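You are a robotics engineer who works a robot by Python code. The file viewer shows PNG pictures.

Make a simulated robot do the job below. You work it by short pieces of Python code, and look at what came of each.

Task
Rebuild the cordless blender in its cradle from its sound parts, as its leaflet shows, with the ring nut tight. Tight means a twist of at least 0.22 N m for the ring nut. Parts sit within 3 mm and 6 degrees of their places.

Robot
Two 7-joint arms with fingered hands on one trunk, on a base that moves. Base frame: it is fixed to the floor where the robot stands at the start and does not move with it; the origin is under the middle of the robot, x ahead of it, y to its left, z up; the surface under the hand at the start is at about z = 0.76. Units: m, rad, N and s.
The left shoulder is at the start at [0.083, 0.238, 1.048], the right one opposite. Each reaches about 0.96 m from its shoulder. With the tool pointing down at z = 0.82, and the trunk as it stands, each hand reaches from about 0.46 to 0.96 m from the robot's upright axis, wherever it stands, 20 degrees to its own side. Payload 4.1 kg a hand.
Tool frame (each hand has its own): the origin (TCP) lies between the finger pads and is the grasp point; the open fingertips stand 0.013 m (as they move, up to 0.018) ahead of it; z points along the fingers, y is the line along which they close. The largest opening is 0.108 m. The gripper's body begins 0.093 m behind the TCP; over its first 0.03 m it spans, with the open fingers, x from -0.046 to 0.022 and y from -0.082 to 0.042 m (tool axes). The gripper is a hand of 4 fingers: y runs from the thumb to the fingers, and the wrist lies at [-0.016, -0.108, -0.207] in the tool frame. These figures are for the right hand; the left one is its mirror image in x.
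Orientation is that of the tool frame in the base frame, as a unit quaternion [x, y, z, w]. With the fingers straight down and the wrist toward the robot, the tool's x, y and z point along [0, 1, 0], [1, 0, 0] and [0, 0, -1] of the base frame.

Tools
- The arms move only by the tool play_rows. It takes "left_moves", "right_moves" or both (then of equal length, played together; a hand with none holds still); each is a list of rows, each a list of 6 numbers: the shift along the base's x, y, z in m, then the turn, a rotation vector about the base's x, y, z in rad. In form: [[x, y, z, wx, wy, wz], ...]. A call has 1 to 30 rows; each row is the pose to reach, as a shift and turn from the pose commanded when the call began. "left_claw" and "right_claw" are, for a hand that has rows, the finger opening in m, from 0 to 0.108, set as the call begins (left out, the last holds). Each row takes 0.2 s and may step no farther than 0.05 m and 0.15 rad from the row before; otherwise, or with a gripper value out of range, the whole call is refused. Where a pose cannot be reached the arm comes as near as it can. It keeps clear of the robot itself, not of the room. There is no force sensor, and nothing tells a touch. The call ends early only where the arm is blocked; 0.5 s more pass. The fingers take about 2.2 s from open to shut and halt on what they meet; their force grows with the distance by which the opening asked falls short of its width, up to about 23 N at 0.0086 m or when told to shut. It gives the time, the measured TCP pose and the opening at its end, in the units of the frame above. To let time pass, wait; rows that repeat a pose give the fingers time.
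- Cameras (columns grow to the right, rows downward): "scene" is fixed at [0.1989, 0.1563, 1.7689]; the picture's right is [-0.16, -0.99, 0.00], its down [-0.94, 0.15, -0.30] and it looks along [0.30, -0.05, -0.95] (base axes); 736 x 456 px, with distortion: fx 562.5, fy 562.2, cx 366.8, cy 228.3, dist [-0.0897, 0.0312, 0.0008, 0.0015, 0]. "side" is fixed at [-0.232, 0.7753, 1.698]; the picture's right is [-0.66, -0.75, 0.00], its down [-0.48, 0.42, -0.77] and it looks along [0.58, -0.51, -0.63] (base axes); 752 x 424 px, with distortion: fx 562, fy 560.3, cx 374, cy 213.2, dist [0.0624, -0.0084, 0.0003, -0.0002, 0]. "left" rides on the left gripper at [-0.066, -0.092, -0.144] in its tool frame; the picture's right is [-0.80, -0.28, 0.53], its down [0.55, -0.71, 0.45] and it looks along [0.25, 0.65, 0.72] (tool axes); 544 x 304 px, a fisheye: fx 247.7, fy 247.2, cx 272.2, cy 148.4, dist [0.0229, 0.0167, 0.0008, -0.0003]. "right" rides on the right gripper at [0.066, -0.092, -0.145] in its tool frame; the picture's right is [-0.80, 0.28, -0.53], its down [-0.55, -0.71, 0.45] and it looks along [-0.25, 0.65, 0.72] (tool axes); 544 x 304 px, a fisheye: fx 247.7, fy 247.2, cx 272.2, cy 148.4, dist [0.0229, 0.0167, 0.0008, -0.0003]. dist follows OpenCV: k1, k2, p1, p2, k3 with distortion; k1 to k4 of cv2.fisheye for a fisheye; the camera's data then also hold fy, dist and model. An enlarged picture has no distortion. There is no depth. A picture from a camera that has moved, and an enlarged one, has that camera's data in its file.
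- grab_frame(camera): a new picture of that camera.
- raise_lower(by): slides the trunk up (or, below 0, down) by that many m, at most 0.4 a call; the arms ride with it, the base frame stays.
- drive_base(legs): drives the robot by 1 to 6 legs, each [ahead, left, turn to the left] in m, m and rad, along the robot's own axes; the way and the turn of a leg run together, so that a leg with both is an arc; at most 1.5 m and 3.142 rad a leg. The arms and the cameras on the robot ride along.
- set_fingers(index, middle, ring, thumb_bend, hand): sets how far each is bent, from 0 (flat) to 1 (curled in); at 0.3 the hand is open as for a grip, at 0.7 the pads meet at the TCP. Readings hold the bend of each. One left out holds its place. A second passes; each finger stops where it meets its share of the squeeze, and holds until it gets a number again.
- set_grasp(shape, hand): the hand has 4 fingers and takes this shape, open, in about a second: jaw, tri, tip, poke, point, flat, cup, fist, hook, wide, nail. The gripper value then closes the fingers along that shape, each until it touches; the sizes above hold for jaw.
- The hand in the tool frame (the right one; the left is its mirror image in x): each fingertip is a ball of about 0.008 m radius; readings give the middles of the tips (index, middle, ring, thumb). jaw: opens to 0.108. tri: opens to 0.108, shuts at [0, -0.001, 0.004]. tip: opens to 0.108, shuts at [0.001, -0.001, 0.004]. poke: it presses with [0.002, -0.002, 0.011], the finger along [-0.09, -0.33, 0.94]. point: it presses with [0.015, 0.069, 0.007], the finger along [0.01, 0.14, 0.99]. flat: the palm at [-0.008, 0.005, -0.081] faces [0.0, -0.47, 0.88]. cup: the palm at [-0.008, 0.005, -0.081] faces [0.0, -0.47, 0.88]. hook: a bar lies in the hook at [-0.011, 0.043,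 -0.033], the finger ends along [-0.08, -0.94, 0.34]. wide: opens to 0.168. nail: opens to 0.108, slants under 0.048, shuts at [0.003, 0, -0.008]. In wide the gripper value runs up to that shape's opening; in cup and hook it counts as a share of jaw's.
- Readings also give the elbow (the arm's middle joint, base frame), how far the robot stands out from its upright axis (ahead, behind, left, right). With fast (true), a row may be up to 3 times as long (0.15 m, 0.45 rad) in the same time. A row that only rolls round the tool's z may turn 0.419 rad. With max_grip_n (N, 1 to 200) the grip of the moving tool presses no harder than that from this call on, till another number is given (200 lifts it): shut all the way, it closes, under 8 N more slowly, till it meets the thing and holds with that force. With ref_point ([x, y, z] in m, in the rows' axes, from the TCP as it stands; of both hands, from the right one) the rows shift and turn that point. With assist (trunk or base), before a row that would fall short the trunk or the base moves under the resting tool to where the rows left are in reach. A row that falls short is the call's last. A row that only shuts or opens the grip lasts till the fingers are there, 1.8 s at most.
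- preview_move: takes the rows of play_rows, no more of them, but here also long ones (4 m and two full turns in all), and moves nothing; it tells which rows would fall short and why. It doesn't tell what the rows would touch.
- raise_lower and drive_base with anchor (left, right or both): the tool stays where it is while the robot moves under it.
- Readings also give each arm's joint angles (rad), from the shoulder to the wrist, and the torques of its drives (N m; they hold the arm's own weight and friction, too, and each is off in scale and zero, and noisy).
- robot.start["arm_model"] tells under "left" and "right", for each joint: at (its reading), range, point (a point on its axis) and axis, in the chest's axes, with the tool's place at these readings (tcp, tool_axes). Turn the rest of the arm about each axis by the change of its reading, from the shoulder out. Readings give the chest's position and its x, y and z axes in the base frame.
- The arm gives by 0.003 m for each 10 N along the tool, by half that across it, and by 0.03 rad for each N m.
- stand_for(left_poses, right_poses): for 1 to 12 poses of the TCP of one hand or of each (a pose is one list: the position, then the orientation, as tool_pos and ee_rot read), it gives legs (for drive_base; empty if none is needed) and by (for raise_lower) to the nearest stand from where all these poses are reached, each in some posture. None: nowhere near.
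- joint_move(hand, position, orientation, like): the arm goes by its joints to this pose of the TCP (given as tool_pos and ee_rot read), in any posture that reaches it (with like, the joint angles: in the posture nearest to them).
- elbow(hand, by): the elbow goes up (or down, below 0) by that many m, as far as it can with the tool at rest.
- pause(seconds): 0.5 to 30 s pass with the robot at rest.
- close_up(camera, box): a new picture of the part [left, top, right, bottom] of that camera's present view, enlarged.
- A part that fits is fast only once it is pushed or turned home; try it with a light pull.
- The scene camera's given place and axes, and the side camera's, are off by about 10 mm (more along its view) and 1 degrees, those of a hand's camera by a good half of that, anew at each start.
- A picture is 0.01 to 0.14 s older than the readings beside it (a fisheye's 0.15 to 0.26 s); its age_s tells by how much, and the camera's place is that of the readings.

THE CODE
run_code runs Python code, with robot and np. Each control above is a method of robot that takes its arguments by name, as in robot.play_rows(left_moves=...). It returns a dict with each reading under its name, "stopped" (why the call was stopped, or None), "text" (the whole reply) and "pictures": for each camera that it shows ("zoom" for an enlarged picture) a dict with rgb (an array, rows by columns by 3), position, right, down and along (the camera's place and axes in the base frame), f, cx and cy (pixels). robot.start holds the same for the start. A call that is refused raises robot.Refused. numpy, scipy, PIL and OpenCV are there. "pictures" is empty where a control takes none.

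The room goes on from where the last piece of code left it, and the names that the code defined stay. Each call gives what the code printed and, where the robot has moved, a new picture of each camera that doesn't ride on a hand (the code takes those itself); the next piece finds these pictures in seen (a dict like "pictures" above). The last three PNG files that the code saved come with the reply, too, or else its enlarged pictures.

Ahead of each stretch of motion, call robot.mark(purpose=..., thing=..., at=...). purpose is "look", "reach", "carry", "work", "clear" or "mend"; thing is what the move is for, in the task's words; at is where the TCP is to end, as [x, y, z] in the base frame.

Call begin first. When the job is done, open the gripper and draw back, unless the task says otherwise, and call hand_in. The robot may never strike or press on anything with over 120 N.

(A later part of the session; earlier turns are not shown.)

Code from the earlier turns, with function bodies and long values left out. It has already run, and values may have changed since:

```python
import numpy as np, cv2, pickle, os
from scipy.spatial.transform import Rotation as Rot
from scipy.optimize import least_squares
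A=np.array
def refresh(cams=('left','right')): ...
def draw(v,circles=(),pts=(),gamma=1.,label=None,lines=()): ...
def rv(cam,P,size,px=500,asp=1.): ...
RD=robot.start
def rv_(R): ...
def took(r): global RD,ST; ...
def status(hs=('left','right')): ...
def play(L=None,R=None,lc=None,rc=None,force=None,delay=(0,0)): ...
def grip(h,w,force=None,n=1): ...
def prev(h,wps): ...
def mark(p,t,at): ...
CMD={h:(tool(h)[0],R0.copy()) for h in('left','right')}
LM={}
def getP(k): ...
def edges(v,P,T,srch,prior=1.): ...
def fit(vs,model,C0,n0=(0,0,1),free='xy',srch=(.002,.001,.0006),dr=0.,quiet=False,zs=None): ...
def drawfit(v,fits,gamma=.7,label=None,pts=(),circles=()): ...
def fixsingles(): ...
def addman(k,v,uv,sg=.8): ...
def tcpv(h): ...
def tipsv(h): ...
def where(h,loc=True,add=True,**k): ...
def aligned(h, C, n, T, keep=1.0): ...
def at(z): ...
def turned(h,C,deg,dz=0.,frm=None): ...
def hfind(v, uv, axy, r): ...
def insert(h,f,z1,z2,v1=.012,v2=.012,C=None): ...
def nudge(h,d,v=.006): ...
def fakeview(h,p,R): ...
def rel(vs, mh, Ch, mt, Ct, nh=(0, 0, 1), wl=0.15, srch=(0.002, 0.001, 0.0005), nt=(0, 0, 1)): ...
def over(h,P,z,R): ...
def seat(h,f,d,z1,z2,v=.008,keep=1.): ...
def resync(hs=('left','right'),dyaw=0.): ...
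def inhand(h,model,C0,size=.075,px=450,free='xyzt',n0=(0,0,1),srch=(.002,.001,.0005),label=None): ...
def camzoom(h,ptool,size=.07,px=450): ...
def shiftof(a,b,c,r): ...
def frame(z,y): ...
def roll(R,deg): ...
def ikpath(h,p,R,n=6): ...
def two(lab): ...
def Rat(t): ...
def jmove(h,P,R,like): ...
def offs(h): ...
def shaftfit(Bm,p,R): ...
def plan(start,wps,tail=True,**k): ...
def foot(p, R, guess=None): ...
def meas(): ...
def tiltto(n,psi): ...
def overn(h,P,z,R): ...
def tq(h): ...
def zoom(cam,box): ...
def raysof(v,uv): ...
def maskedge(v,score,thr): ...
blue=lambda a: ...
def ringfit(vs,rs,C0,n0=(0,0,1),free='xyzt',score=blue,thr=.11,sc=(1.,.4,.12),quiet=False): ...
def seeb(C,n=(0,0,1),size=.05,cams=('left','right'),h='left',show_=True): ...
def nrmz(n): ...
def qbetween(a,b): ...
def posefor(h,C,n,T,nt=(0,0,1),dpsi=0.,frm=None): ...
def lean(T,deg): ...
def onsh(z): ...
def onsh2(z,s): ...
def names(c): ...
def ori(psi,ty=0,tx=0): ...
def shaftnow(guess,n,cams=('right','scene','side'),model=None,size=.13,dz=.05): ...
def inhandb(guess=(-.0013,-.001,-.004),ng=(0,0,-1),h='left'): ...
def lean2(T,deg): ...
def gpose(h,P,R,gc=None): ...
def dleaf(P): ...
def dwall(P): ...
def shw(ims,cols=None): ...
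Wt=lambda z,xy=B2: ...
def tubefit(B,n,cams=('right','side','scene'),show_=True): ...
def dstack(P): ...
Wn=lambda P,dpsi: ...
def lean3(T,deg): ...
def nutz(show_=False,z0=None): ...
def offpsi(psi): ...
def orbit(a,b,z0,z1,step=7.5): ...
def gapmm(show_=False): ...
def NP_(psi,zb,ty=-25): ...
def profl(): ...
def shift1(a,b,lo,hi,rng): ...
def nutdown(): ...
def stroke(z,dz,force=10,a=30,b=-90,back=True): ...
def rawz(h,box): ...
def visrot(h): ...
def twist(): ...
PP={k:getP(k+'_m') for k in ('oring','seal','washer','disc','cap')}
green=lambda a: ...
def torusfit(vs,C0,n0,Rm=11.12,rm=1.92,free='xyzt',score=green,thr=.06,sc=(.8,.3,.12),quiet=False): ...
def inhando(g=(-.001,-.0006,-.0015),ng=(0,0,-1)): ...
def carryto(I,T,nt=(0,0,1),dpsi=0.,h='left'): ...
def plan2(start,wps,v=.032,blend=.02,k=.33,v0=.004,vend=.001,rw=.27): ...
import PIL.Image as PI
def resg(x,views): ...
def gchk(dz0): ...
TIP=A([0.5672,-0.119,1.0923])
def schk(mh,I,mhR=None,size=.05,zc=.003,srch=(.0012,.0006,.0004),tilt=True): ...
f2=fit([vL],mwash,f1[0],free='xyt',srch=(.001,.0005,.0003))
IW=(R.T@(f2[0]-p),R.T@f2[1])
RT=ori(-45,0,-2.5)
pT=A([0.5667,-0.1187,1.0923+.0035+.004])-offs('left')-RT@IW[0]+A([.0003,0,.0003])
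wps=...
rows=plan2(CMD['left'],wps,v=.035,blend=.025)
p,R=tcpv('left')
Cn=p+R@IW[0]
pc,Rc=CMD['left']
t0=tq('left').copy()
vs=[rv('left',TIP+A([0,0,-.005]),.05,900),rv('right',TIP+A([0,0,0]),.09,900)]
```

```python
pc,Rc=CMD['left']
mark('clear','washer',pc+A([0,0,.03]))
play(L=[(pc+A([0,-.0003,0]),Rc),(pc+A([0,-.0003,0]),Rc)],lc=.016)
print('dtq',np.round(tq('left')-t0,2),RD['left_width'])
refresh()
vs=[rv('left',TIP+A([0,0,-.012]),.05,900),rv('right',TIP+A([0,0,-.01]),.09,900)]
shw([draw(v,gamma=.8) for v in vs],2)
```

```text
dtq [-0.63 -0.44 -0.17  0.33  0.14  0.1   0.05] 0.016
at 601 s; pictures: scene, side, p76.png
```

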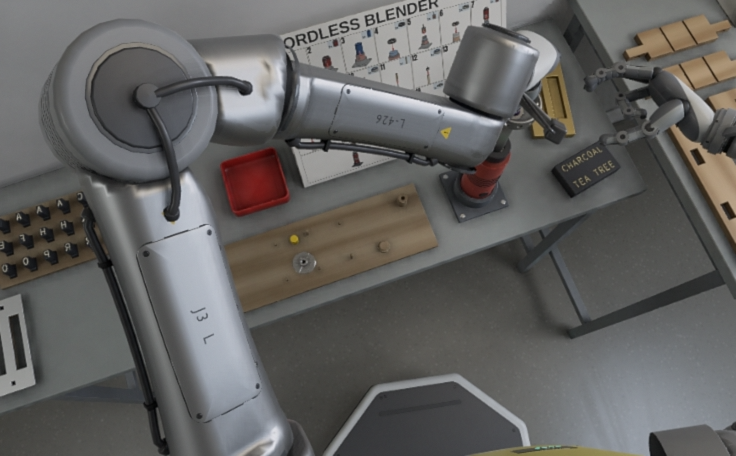

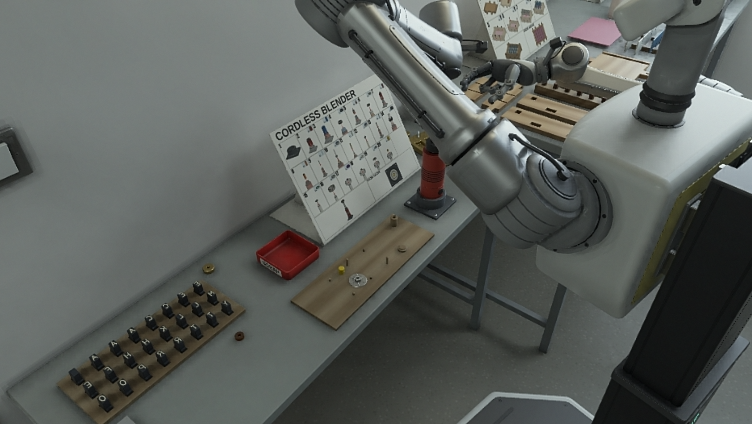

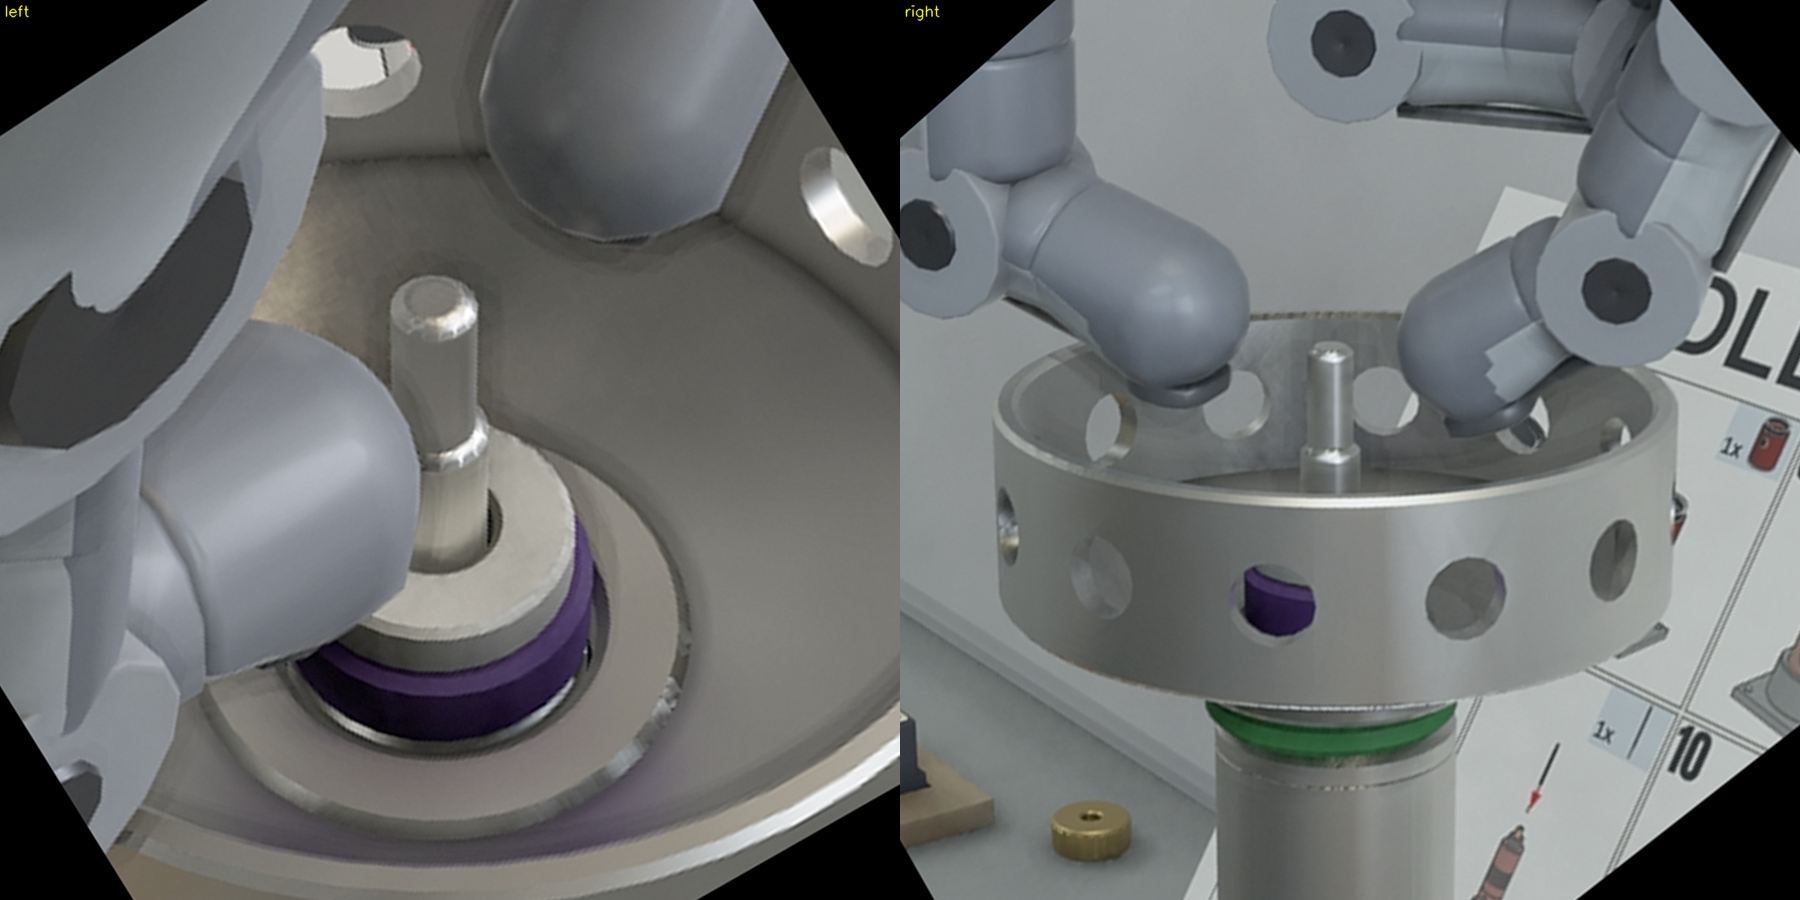

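```python
LM['washer']['on']=False
vD=[rv(c,PP['disc']+A([0,0,-.004]),0.055,600) for c in ['scene','side']]
vC=[rv(c,PP['cap']+A([0,0,-.008]),0.035,600) for c in ['scene','side']]
shw([draw(v,gamma=.8) for v in vD+vC],2)
z=robot.close_up(camera='right',box=[0,0,544,304]) if False else None
g=robot.grab_frame(camera='right')['pictures']['right']['rgb']; PI.fromarray(g).resize((1088,608)).save('r.png')
g=robot.grab_frame(camera='left')['pictures']['left']['rgb']; PI.fromarray(g).resize((1088,608)).save('l.png')
```

```text
at 601 s; pictures: p77.png, r.png, l.png
```

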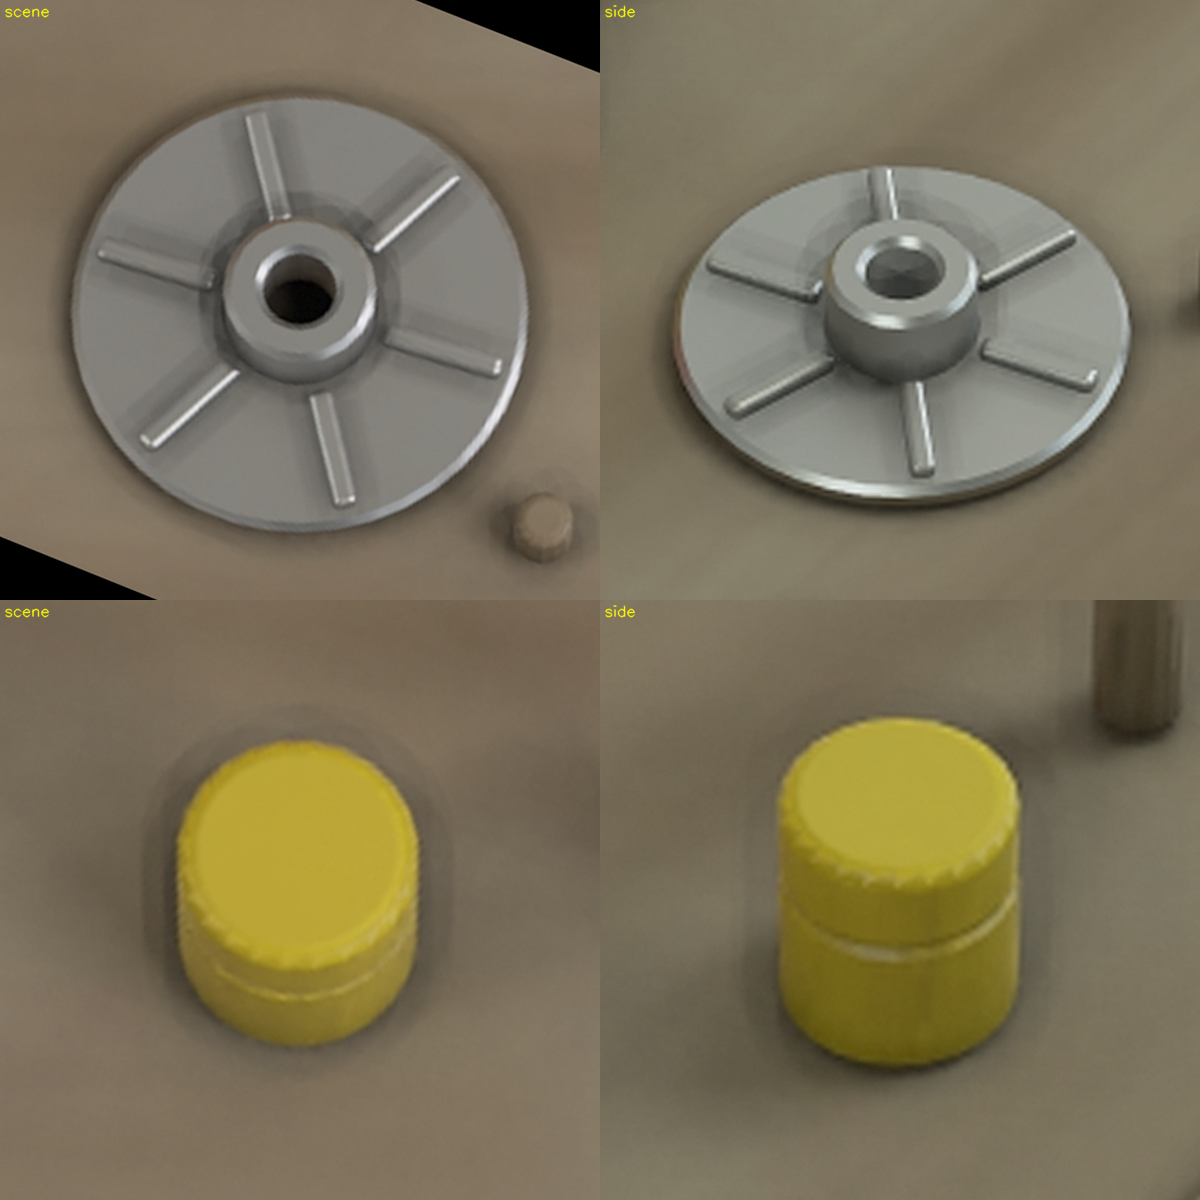

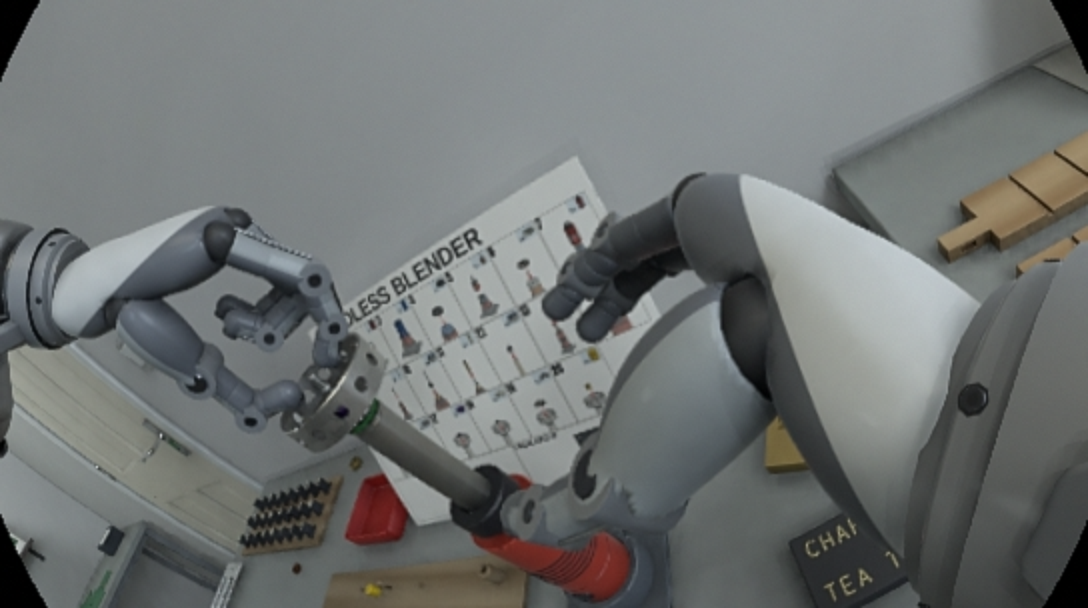

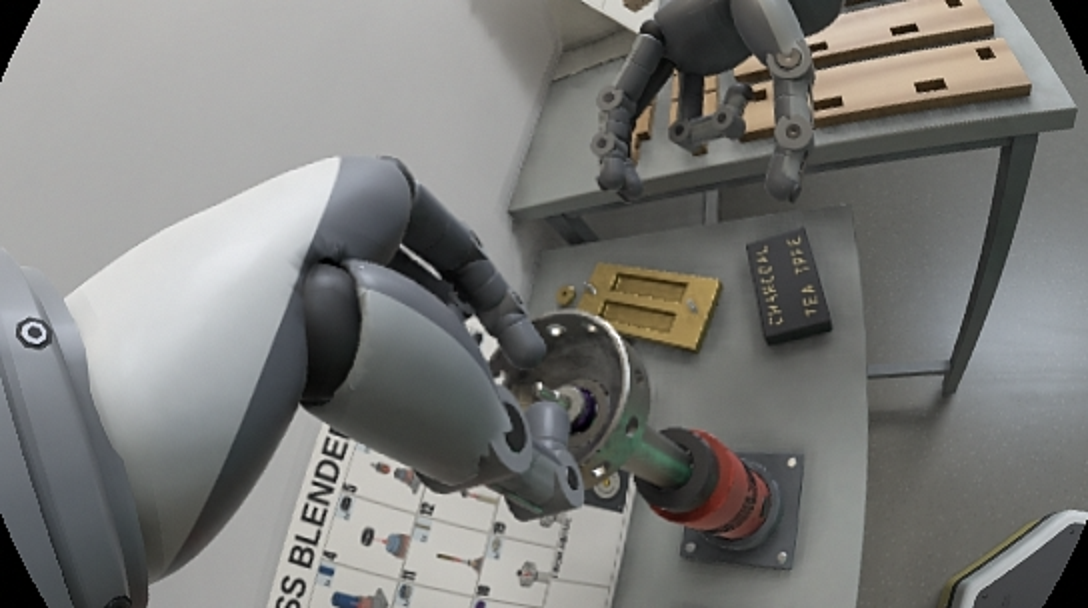

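```python
z=robot.close_up(camera='right',box=[250,165,320,220])['pictures']['zoom']['rgb']; PI.fromarray(z).resize((z.shape[1]*2,z.shape[0]*2)).save('lz.png')
def circ_fit(vs,pts,C0,r0):
    def rs_(x):
        o=[]
        for v,pp_ in zip(vs,pts):
            q,d=raysof(v,A(pp_,float)); X=q+d*((x[2]-q[2])/d[:,2])[:,None]; o+=list((np.linalg.norm(X[:,:2]-x[:2],axis=1)-x[3])*1e3)
        return o
    s=least_squares(rs_,np.r_[C0,r0]); return s.x,np.std(s.fun)
print('bore top',circ_fit(vD,[[(255,285),(346,285),(300,243),(300,328)],[(255,268),(345,268),(300,236),(300,300)]],PP['disc'],.004))
print('plate top',circ_fit(vD,[[(78,310),(522,310),(300,101),(300,521)],[(81,325),(523,325),(302,168),(302,484)]],PP['disc'],.02))
print('hub foot',circ_fit(vD,[[(300,383),(240,355),(360,355)],[(302,381),(245,361),(360,361),(226,325),(379,325)]],PP['disc'],.007))
print('cap top',circ_fit(vC,[[(196,250),(400,250),(298,152),(298,347)],[(197,195),(402,195),(299,122),(299,268)]],PP['cap'],.006))
print('cap foot',circ_fit(vC,[[(298,446),(215,415),(382,415)],[(299,466),(215,440),(385,440),(180,378),(418,378)]],PP['cap'],.007))
for uv in [(257,120),(452,183),(495,367),(345,500),(147,442),(103,253)]:
    q,d=raysof(vD[0],A([uv],float)); X=q+d[0]*((0.7695-q[2])/d[0,2]); e_=X[:2]-PP['disc'][:2]; print(np.round(np.degrees(np.arctan2(e_[1],e_[0]))),end=' ')
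```

```text
bore top (array([0.4677, 0.2172, 0.7762, 0.0041]), np.float64(0.07261314209020861))
plate top (array([0.4674, 0.2172, 0.769 , 0.0202]), np.float64(0.15277864008594397))
hub foot (array([0.4674, 0.2171, 0.7688, 0.0069]), np.float64(0.08666978717962791))
cap top (array([0.5113, 0.2294, 0.7824, 0.006 ]), np.float64(0.09097602199275574))
cap foot (array([0.5112, 0.2294, 0.767 , 0.0069]), np.float64(0.04878418313573398))
27.0 -35.0 -93.0 -153.0 147.0 88.0
at 601 s; pictures: lz.png
```

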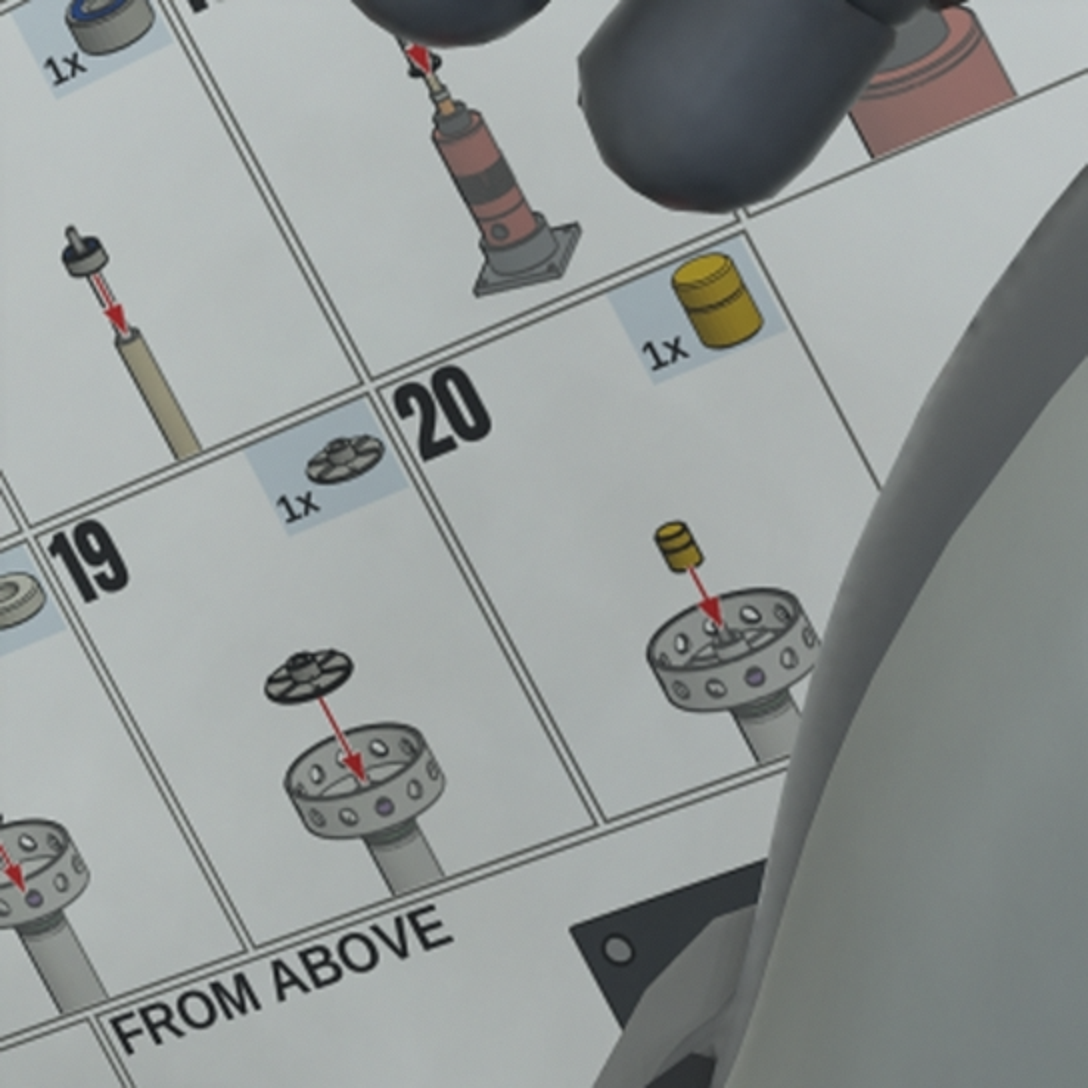

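```python
pc,Rc=CMD['left']
Rd=ori(-75,0,-2.5)
DH=A([0.4675,0.2172,0.7762])
pD,_=gpose('left',DH+A([0,0,-.0056+.0026]),Rd,gc=[-.0012,-.0007,0]); pD=pD+A([0,-.001,0])
wps=[(pc+A([0,0,.026]),Rc),(pc+A([-.02,.07,.028]),ori(-48,0,-2.5)),(A([0.49,0.16,1.0]),ori(-68,0,-2.5)),(pD+A([0,0,.09]),Rd),(pD+A([0,0,.016]),Rd)]
print(prev('left',wps)['text'][:40])
print(ikpath('left',wps[-1][0],Rd,30), RD['left_joint angles'], RD['left_elbow'])
```

```text
every row is in reach
left fingertips at the last pose, as now bent (base frame): [[0.471, 0.2, 0.797], [0.476, 0.225, 0.84], [0.492, 0.233, 0.849], [0.463, 0.232, 0.797]]
every row is in reach
left fingertips at
(array([ 0.2699,  0.9572, -0.5769,  2.1669,  1.2521, -1.0687, -0.4811]), (np.float64(2.3585977395457126e-05), np.float64(0.21822715428582962))) [2.08, 0.661, -1.89, 2.035, 1.094, -0.593, 1.388] [0.4068, 0.2832, 1.4269]
at 601 s; pictures: scene, side
```

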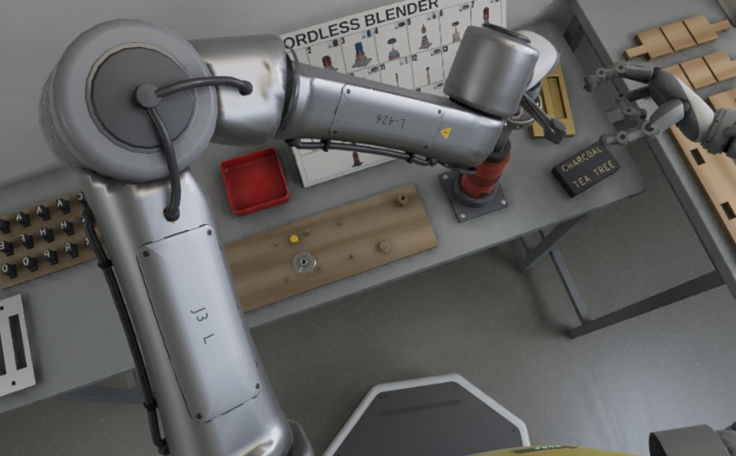

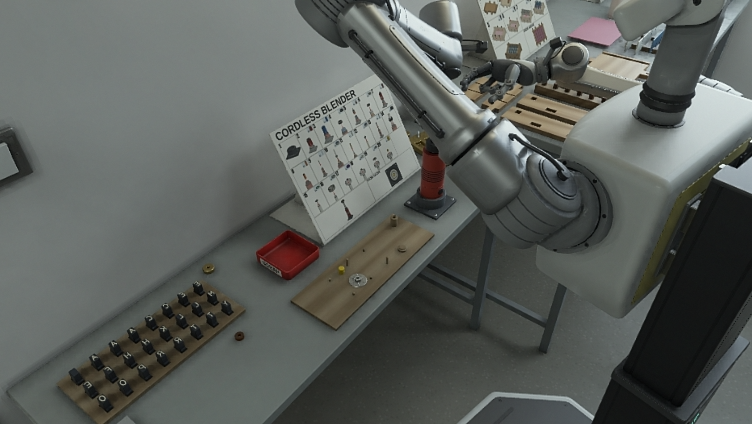

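```python
rows=plan2(CMD['left'],wps,v=.045,blend=.025); print(len(rows))
mark('reach','blade disc',pD)
play(L=rows,lc=.024)
refresh(); status(); where('left'); print(RD['left_fingertips'])
mdisc=[('c',6.85,-0.4,'far'),('c',4.05,0,'near'),('c',20.85,-7.5,'far'),('c',20.85,-9.7,'near'),('c',7,-7.2,'near')]
vL=rv('left',DH+A([0,0,-.003]),0.06,800)
fs=fit([vL],mdisc,A([0.4676,0.2172,0.7762]),free='xy')
p,R=tcpv('left'); print('in tool',R.T@(fs[0]-p))
vs=[rv(c,A([0.567,-0.119,1.075]),0.08,800) for c in ['scene']]
shw([drawfit(vL,[fs])]+[draw(v) for v in vs],2)
```

```text
23
left pos [0.4677 0.2167 0.7888] err mm [-2.   1.5 -1.4] rot err deg [-0.26 -0.06 -0.52] w 0.0235 q [ 1.27  1.26 -2.06  2.16  0.86 -0.11  0.2 ]
right pos [ 0.562  -0.253   1.0487] err mm [ 0.   2.  -1.3] rot err deg [-0.02  0.67  0.21] w 0.0753 q [ 0.17  1.12 -0.18  1.84 -1.13  0.61 -2.7 ]
locate ('left', 233) n 18 in 18 med 0.39 corr mm [-1.  -0.3  1.5] deg [0.17 0.09 0.13] sd mm [0.66 0.33 0.48]
left vis [0.4676 0.2164 0.7897] vis-cmd [-2.2  1.2 -0.6] [-0.26 -0.02 -0.41] read-cmd [-2.   1.5 -1.4] [-0.26 -0.06 -0.52] w 0.0235
[[-0.002, 0.0208, -0.0081], [0.009, -0.0041, -0.0508], [0.0258, -0.0083, -0.0599], [0.0002, -0.0195, -0.0096]]
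fit [0.4672 0.2176 0.7762] tilt deg [ 0. -0.] ['left 71%'] 
in tool [-0.     -0.0018  0.0134]
at 606 s; pictures: scene, side, p78.png
```

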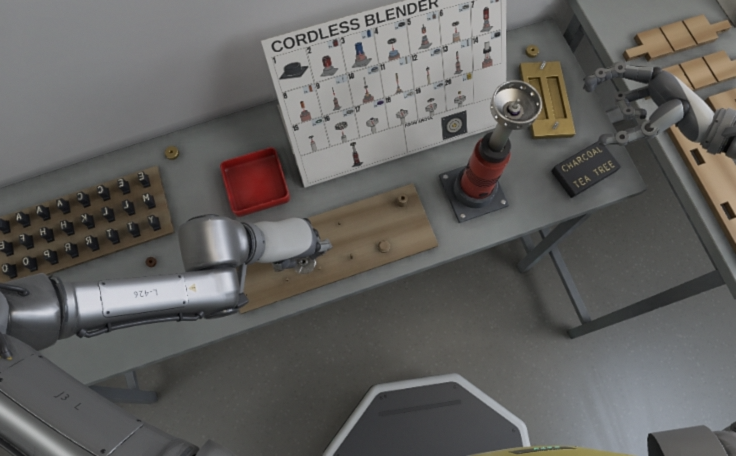

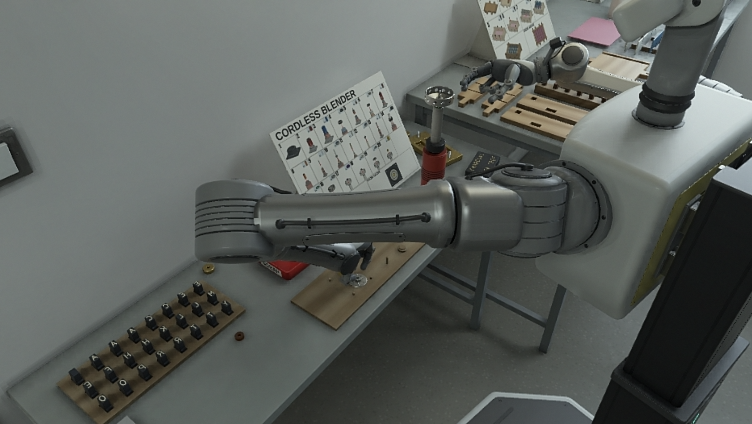

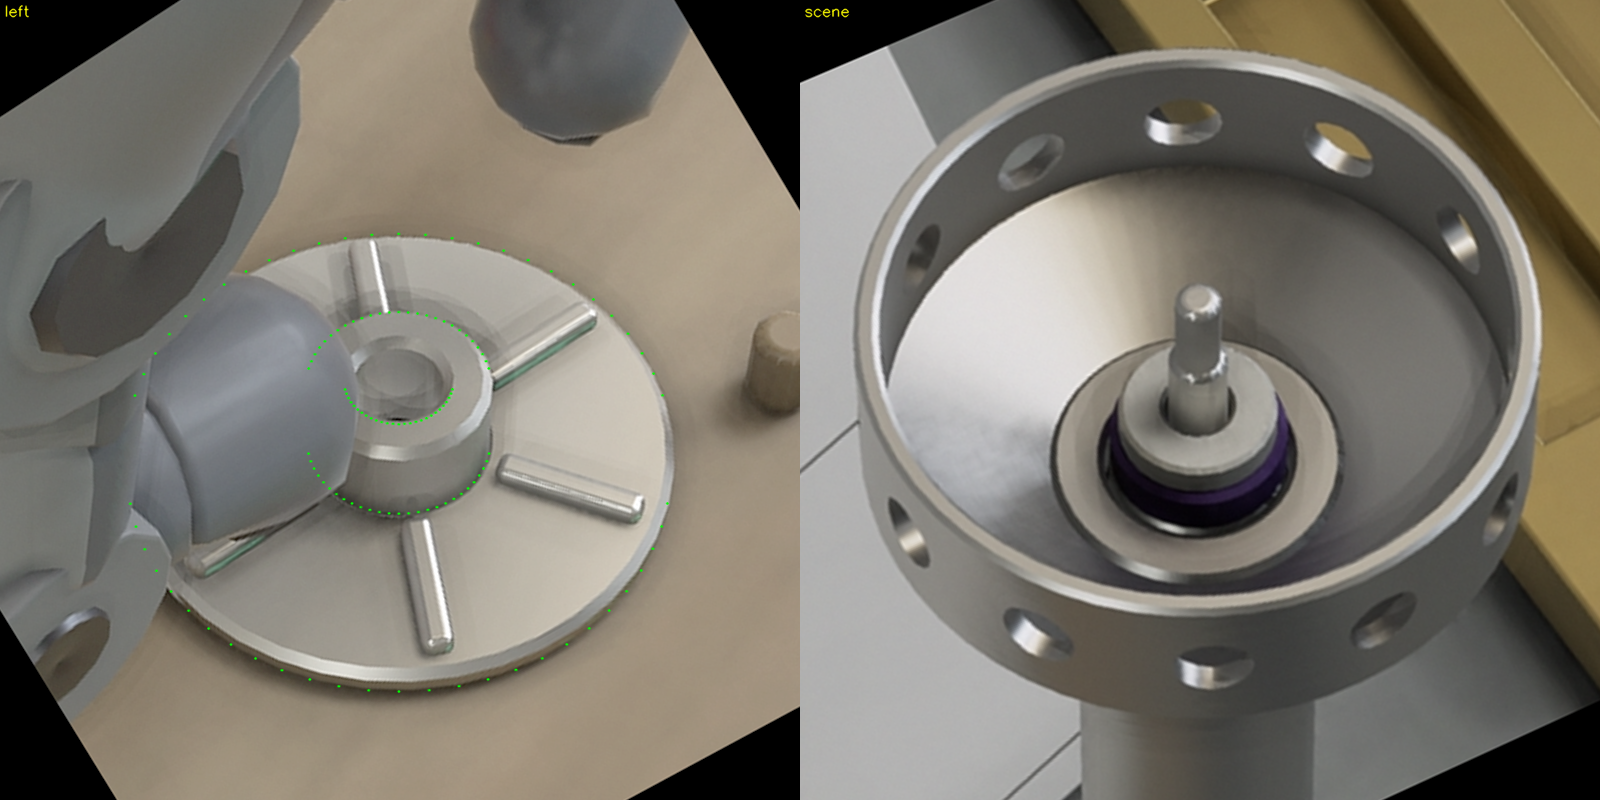

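```python
p,R=tcpv('left'); W_=p+R@A([0.016,-0.108,-0.207]); E_=A(RD['left_elbow']); print(W_,E_,[k for k in RD if 'chest' in k])
am=robot.start['arm_model']['left']; print(am.keys() if isinstance(am,dict) else type(am))
ax7=A(am['joints'][6]['axis']) if 'joints' in am else None
print(am)
```

```text
[0.4535 0.3345 0.9912] [0.3101 0.5436 1.2229] ['chest position', 'chest axes']
dict_keys(['at', 'range', 'point', 'axis', 'slides', 'tcp', 'tool_axes'])
{'at': [0.6442, 1.42506, 0.01169, 2.23612, 1.39783, -1.68738, 0.82973], 'range': [[-1.15192, 2.96706], [-0.40143, 2.56563], [-2.56563, 2.56563], [0.03491, 2.51327], [-2.86234, 2.86234], [-2.00713, 2.00713], [-3.00197, 3.00197]], 'point': [[0.0662, 0.1645, 0.0007], [0.0792, 0.2368, 0.005], [0.109, 0.3476, -0.002], [0.2034, 0.6004, 0.0003], [0.2741, 0.5434, 0.0628], [0.4161, 0.4227, 0.2039], [0.4495, 0.4228, 0.1602]], 'axis': [[0.0011, -0.955, -0.2965], [0.7974, -0.1781, 0.5765], [-0.2591, -0.9639, 0.0606], [0.5542, -0.1998, -0.8081], [-0.4624, 0.7334, -0.4984], [-0.5865, -0.6745, -0.4484], [-0.6067, -0.0009, 0.795]], 'slides': [False, False, False, False, False, False, False], 'tcp': [0.5256, 0.4068, -0.0024], 'tool_axes': [[0.0, 1.0, 0.0012], [1.0, 0.0, 0.0061], [0.0061, 0.0012, -1.0]]}
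at 606 s; pictures: none, as the robot has not moved
```

```python
CP=A(RD['chest position']); CAx=A(RD['chest axes']).T
def fkL(q):
    Rm=np.eye(3); t=np.zeros(3); pts=[]
    for i in range(7):
        a=Rm@A(am['axis'][i]); o=Rm@A(am['point'][i])+t; pts.append(o)
        Qm=Rot.from_rotvec(a/np.linalg.norm(a)*(q[i]-am['at'][i])).as_matrix(); Rm=Qm@Rm; t=Qm@(t-o)+o
    return CP+CAx@(Rm@A(am['tcp'])+t),CAx@Rm@A(am['tool_axes']).T,CP+CAx@pts[3]
q0=A(RD['left_joint angles']); p0,R0_,e0=fkL(q0); print(p0,e0)
q=q0.copy()
for dz in np.arange(0,-.21,-.02):
    s=least_squares(lambda x:np.r_[fkL(x)[0]-p0,.2*rv_(fkL(x)[1]@R0_.T),fkL(x)[2][2]-e0[2]-dz,1e-4*(x-q)],q); q=s.x; print(round(dz,2),np.round(q,2),np.round(fkL(q)[2],3),round(s.cost,7))
```

```text
[0.4666 0.2162 0.7903] [0.3103 0.5428 1.224 ]
0.0 [ 1.27  1.26 -2.06  2.16  0.86 -0.11  0.2 ] [0.31  0.543 1.224] 0.0
-0.02 [ 1.15  1.28 -1.85  2.18  1.11 -0.23 -0.06] [0.294 0.554 1.204] 0.0
-0.04 [ 1.03  1.29 -1.68  2.19  1.2  -0.33 -0.16] [0.28  0.562 1.184] 0.0
-0.06 [ 0.91  1.29 -1.52  2.2   1.25 -0.41 -0.23] [0.267 0.567 1.164] 0.0
-0.08 [ 0.81  1.28 -1.37  2.2   1.27 -0.49 -0.28] [0.254 0.571 1.144] 0.0
-0.1 [ 0.71  1.26 -1.24  2.19  1.29 -0.57 -0.31] [0.242 0.573 1.124] 0.0
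-0.12 [ 0.62  1.23 -1.11  2.19  1.3  -0.64 -0.34] [0.231 0.572 1.104] 0.0
-0.14 [ 0.54  1.2  -1.    2.19  1.3  -0.71 -0.37] [0.22  0.571 1.084] 0.0
-0.16 [ 0.46  1.16 -0.89  2.19  1.3  -0.79 -0.4 ] [0.209 0.567 1.064] 0.0
-0.18 [ 0.4   1.11 -0.8   2.18  1.29 -0.86 -0.42] [0.199 0.562 1.044] 0.0
-0.2 [ 0.35  1.06 -0.71  2.18  1.28 -0.93 -0.45] [0.19  0.555 1.024] 0.0
at 606 s; pictures: none, as the robot has not moved
```

```python
mark('reach','blade disc',pD)
took(robot.elbow(hand='left',by=-0.09))
refresh(); status(); where('left')
vL=rv('left',DH+A([0,0,-.003]),0.06,800)
fs=fit([vL],mdisc,A([0.4674,0.2174,0.7762]),free='xy')
p,R=tcpv('left'); print('in tool',R.T@(fs[0]-p))
d=fs[0]+A([0,0,-.0058])-(p+R@A([-.0012,-.0007,.0026])); print(d)
```

```text
left pos [0.4678 0.2165 0.7884] err mm [-1.9  1.3 -1.8] rot err deg [-0.38 -0.08 -0.52] w 0.0235 q [ 0.77  1.27 -1.33  2.19  1.28 -0.52 -0.29]
right pos [ 0.5627 -0.2527  1.0498] err mm [ 0.7  2.3 -0.2] rot err deg [-0.02  0.67  0.21] w 0.0753 q [ 0.17  1.11 -0.19  1.84 -1.13  0.61 -2.7 ]
locate ('left', 234) n 18 in 18 med 0.34 corr mm [-1.  -0.2  1.4] deg [0.14 0.15 0.05] sd mm [0.65 0.34 0.49]
left vis [0.4674 0.2162 0.7891] vis-cmd [-2.3  0.9 -1.2] [-0.33  0.07 -0.51] read-cmd [-1.9  1.3 -1.8] [-0.38 -0.08 -0.52] w 0.0235
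fit [0.4673 0.2176 0.7762] tilt deg [ 0. -0.] ['left 68%'] 
in tool [ 0.0003 -0.0021  0.0128]
[ 0.0012  0.0012 -0.016 ]
at 607 s; pictures: scene, side, 2842_zoom.png, 2843_zoom.png, 2844_zoom.png
```

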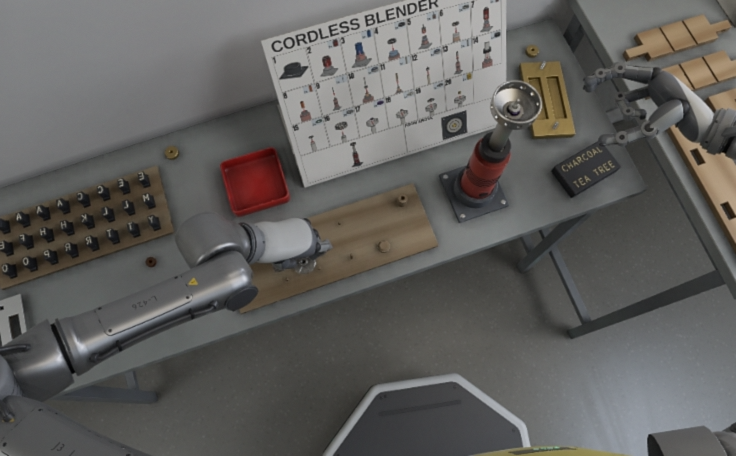

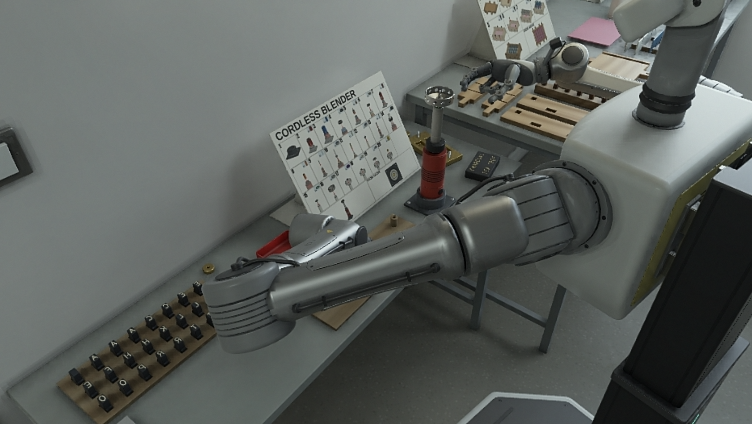

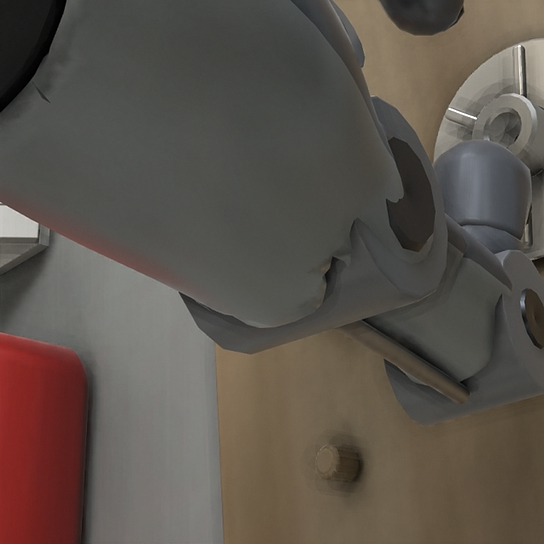

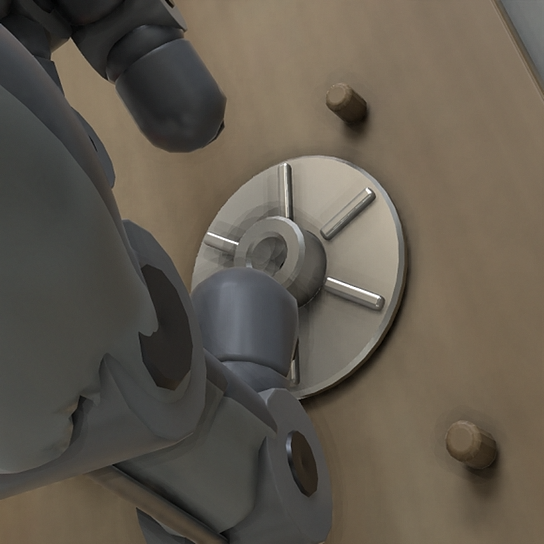

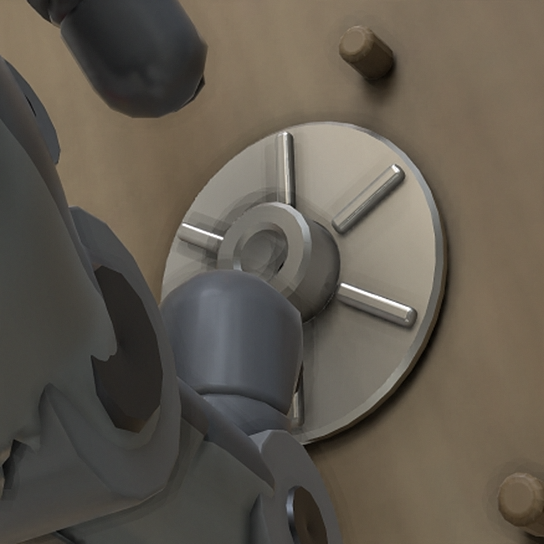

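```python
pc,Rc=CMD['left']; t0=tq('left').copy()
play(L=plan2(CMD['left'],[(pc+A([d[0],d[1],-.006]),Rc),(pc+d,Rc)],v=.006,blend=.004))
refresh(); where('left'); print('dtq',np.round(tq('left')-t0,2),RD['left_fingertips'])
vL=rv('left',DH+A([0,0,-.003]),0.06,800)
fs=fit([vL],mdisc,A([0.4673,0.2176,0.7762]),free='xy'); p,R=tcpv('left'); print('in tool',R.T@(fs[0]-p))
vS=rv('scene',DH,0.13,800)
shw([drawfit(vL,[fs]),draw(vS)],2)
```

```text
locate ('left', 235) n 20 in 20 med 0.32 corr mm [-1.1 -0.7 -0. ] deg [ 0.05 -0.01  0.08] sd mm [0.52 0.33 0.4 ]
left vis [0.4692 0.2164 0.7728] vis-cmd [-1.7 -0.  -1.4] [-0.31 -0.07 -0.43] read-cmd [-1.2  0.1 -0.7] [-0.36 -0.19 -0.41] w 0.0235
dtq [-0.57  0.23  0.1  -0.02  0.05 -0.1  -0.04] [[-0.002, 0.0208, -0.0081], [0.009, -0.0041, -0.0508], [0.0258, -0.0083, -0.0599], [0.0002, -0.0195, -0.0096]]
fit [0.4674 0.2174 0.7762] tilt deg [ 0. -0.] ['left 68%'] 
in tool [-0.0015 -0.0013 -0.0035]
at 609 s; pictures: scene, side, p79.png
```

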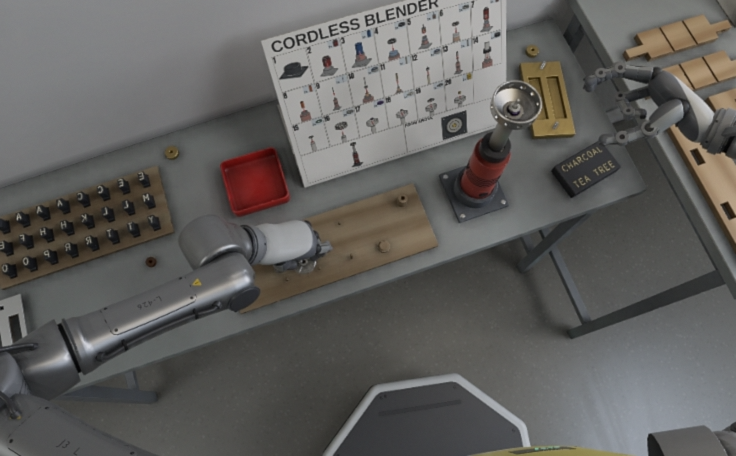

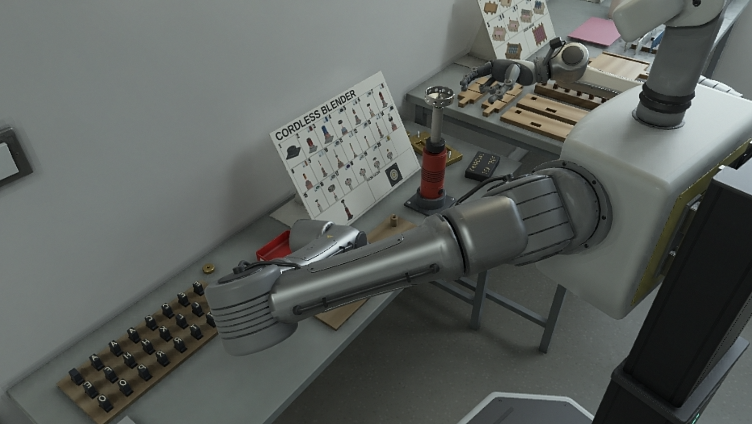

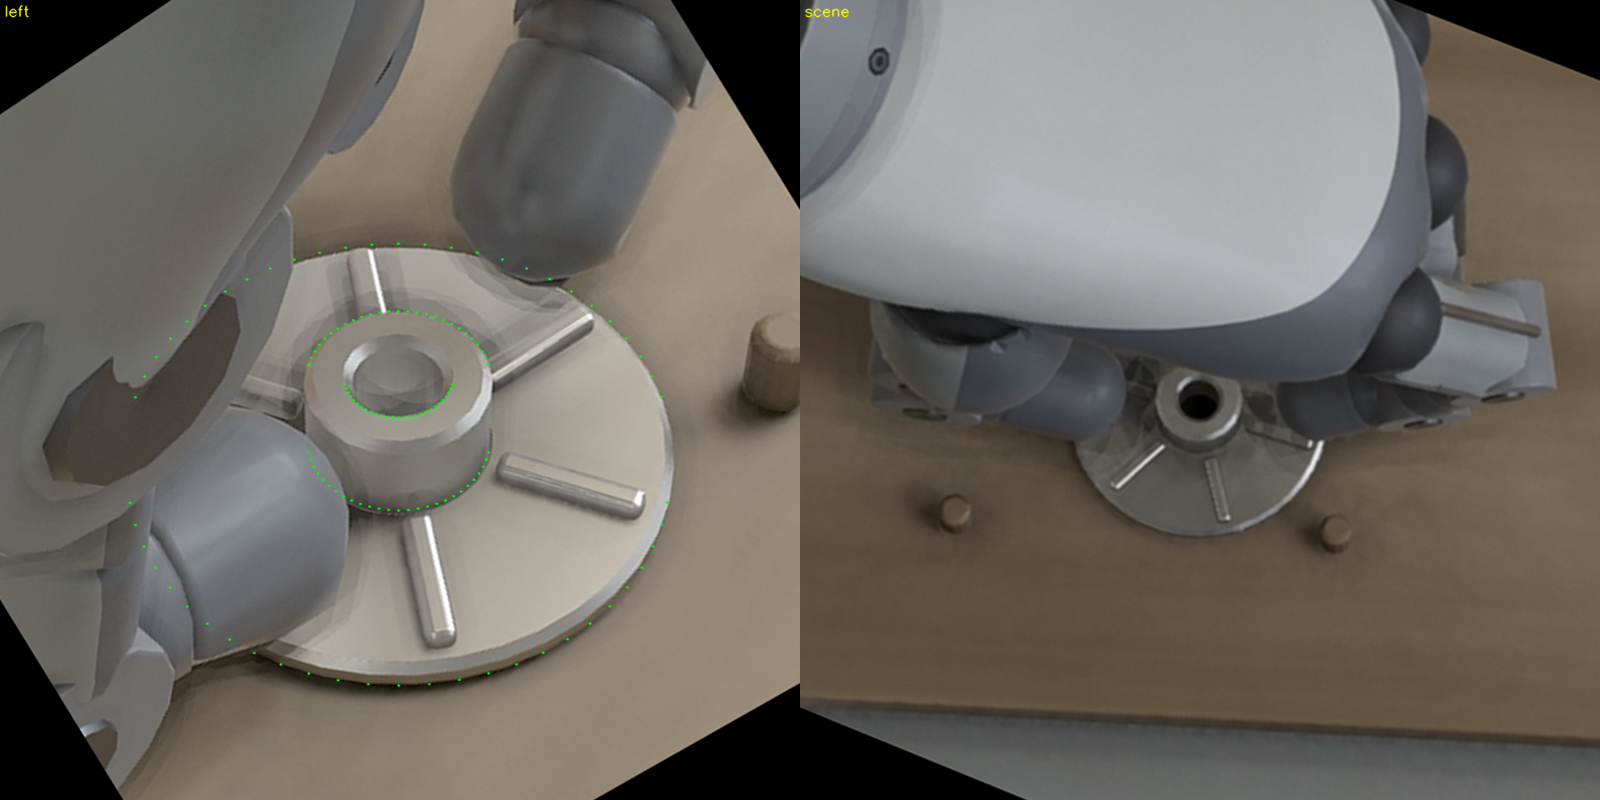

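```python
grip('left',0.0,force=5.5)
print(RD['left_width'],RD['left_fingertips'])
refresh(); v0=rv('left',DH+A([0,0,-.003]),0.06,600)
mark('carry','blade disc',[0.567,-0.119,1.10])
nudge('left',[0,0,.014],v=.005)
print(RD['left_width'],RD['left_fingertips'])
refresh(); p,R=tcpv('left'); C0=p+R@A([-.0015,-.001,-.0035])
vL=rv('left',C0+A([0,0,-.003]),0.06,600); vS=rv('scene',C0,0.08,600)
mdisc=[('c',6.85,-0.4,'far'),('c',4.05,0,'all'),('c',20.7,-7.8,'far'),('c',20.7,-9.6,'near'),('c',7,-7.2,'near')]
f1=fit([vL],mdisc,C0,free='xy',srch=(.001,.0005)); f2=fit([vL,vS],mdisc,f1[0],free='xyzt',srch=(.001,.0005,.0003))
shw([draw(v0),drawfit(vL,[f2]),drawfit(vS,[f2])],3)
```

```text
0.0056 [[-0.0027, 0.0108, -0.008], [0.0096, -0.0048, -0.0571], [0.0268, -0.0073, -0.0646], [-0.0019, -0.0122, -0.0078]]
0.0061 [[-0.0031, 0.0114, -0.0068], [0.0093, -0.0031, -0.0597], [0.0272, -0.0057, -0.0665], [-0.0023, -0.0117, -0.0097]]
fit [0.4682 0.2188 0.7915] tilt deg [-0. -0.] ['left 44%'] 
fit [0.4669 0.2185 0.791 ] tilt deg [-3.7  -2.44] ['left 49%', 'scene 34%']
at 612 s; pictures: scene, side, p80.png
```

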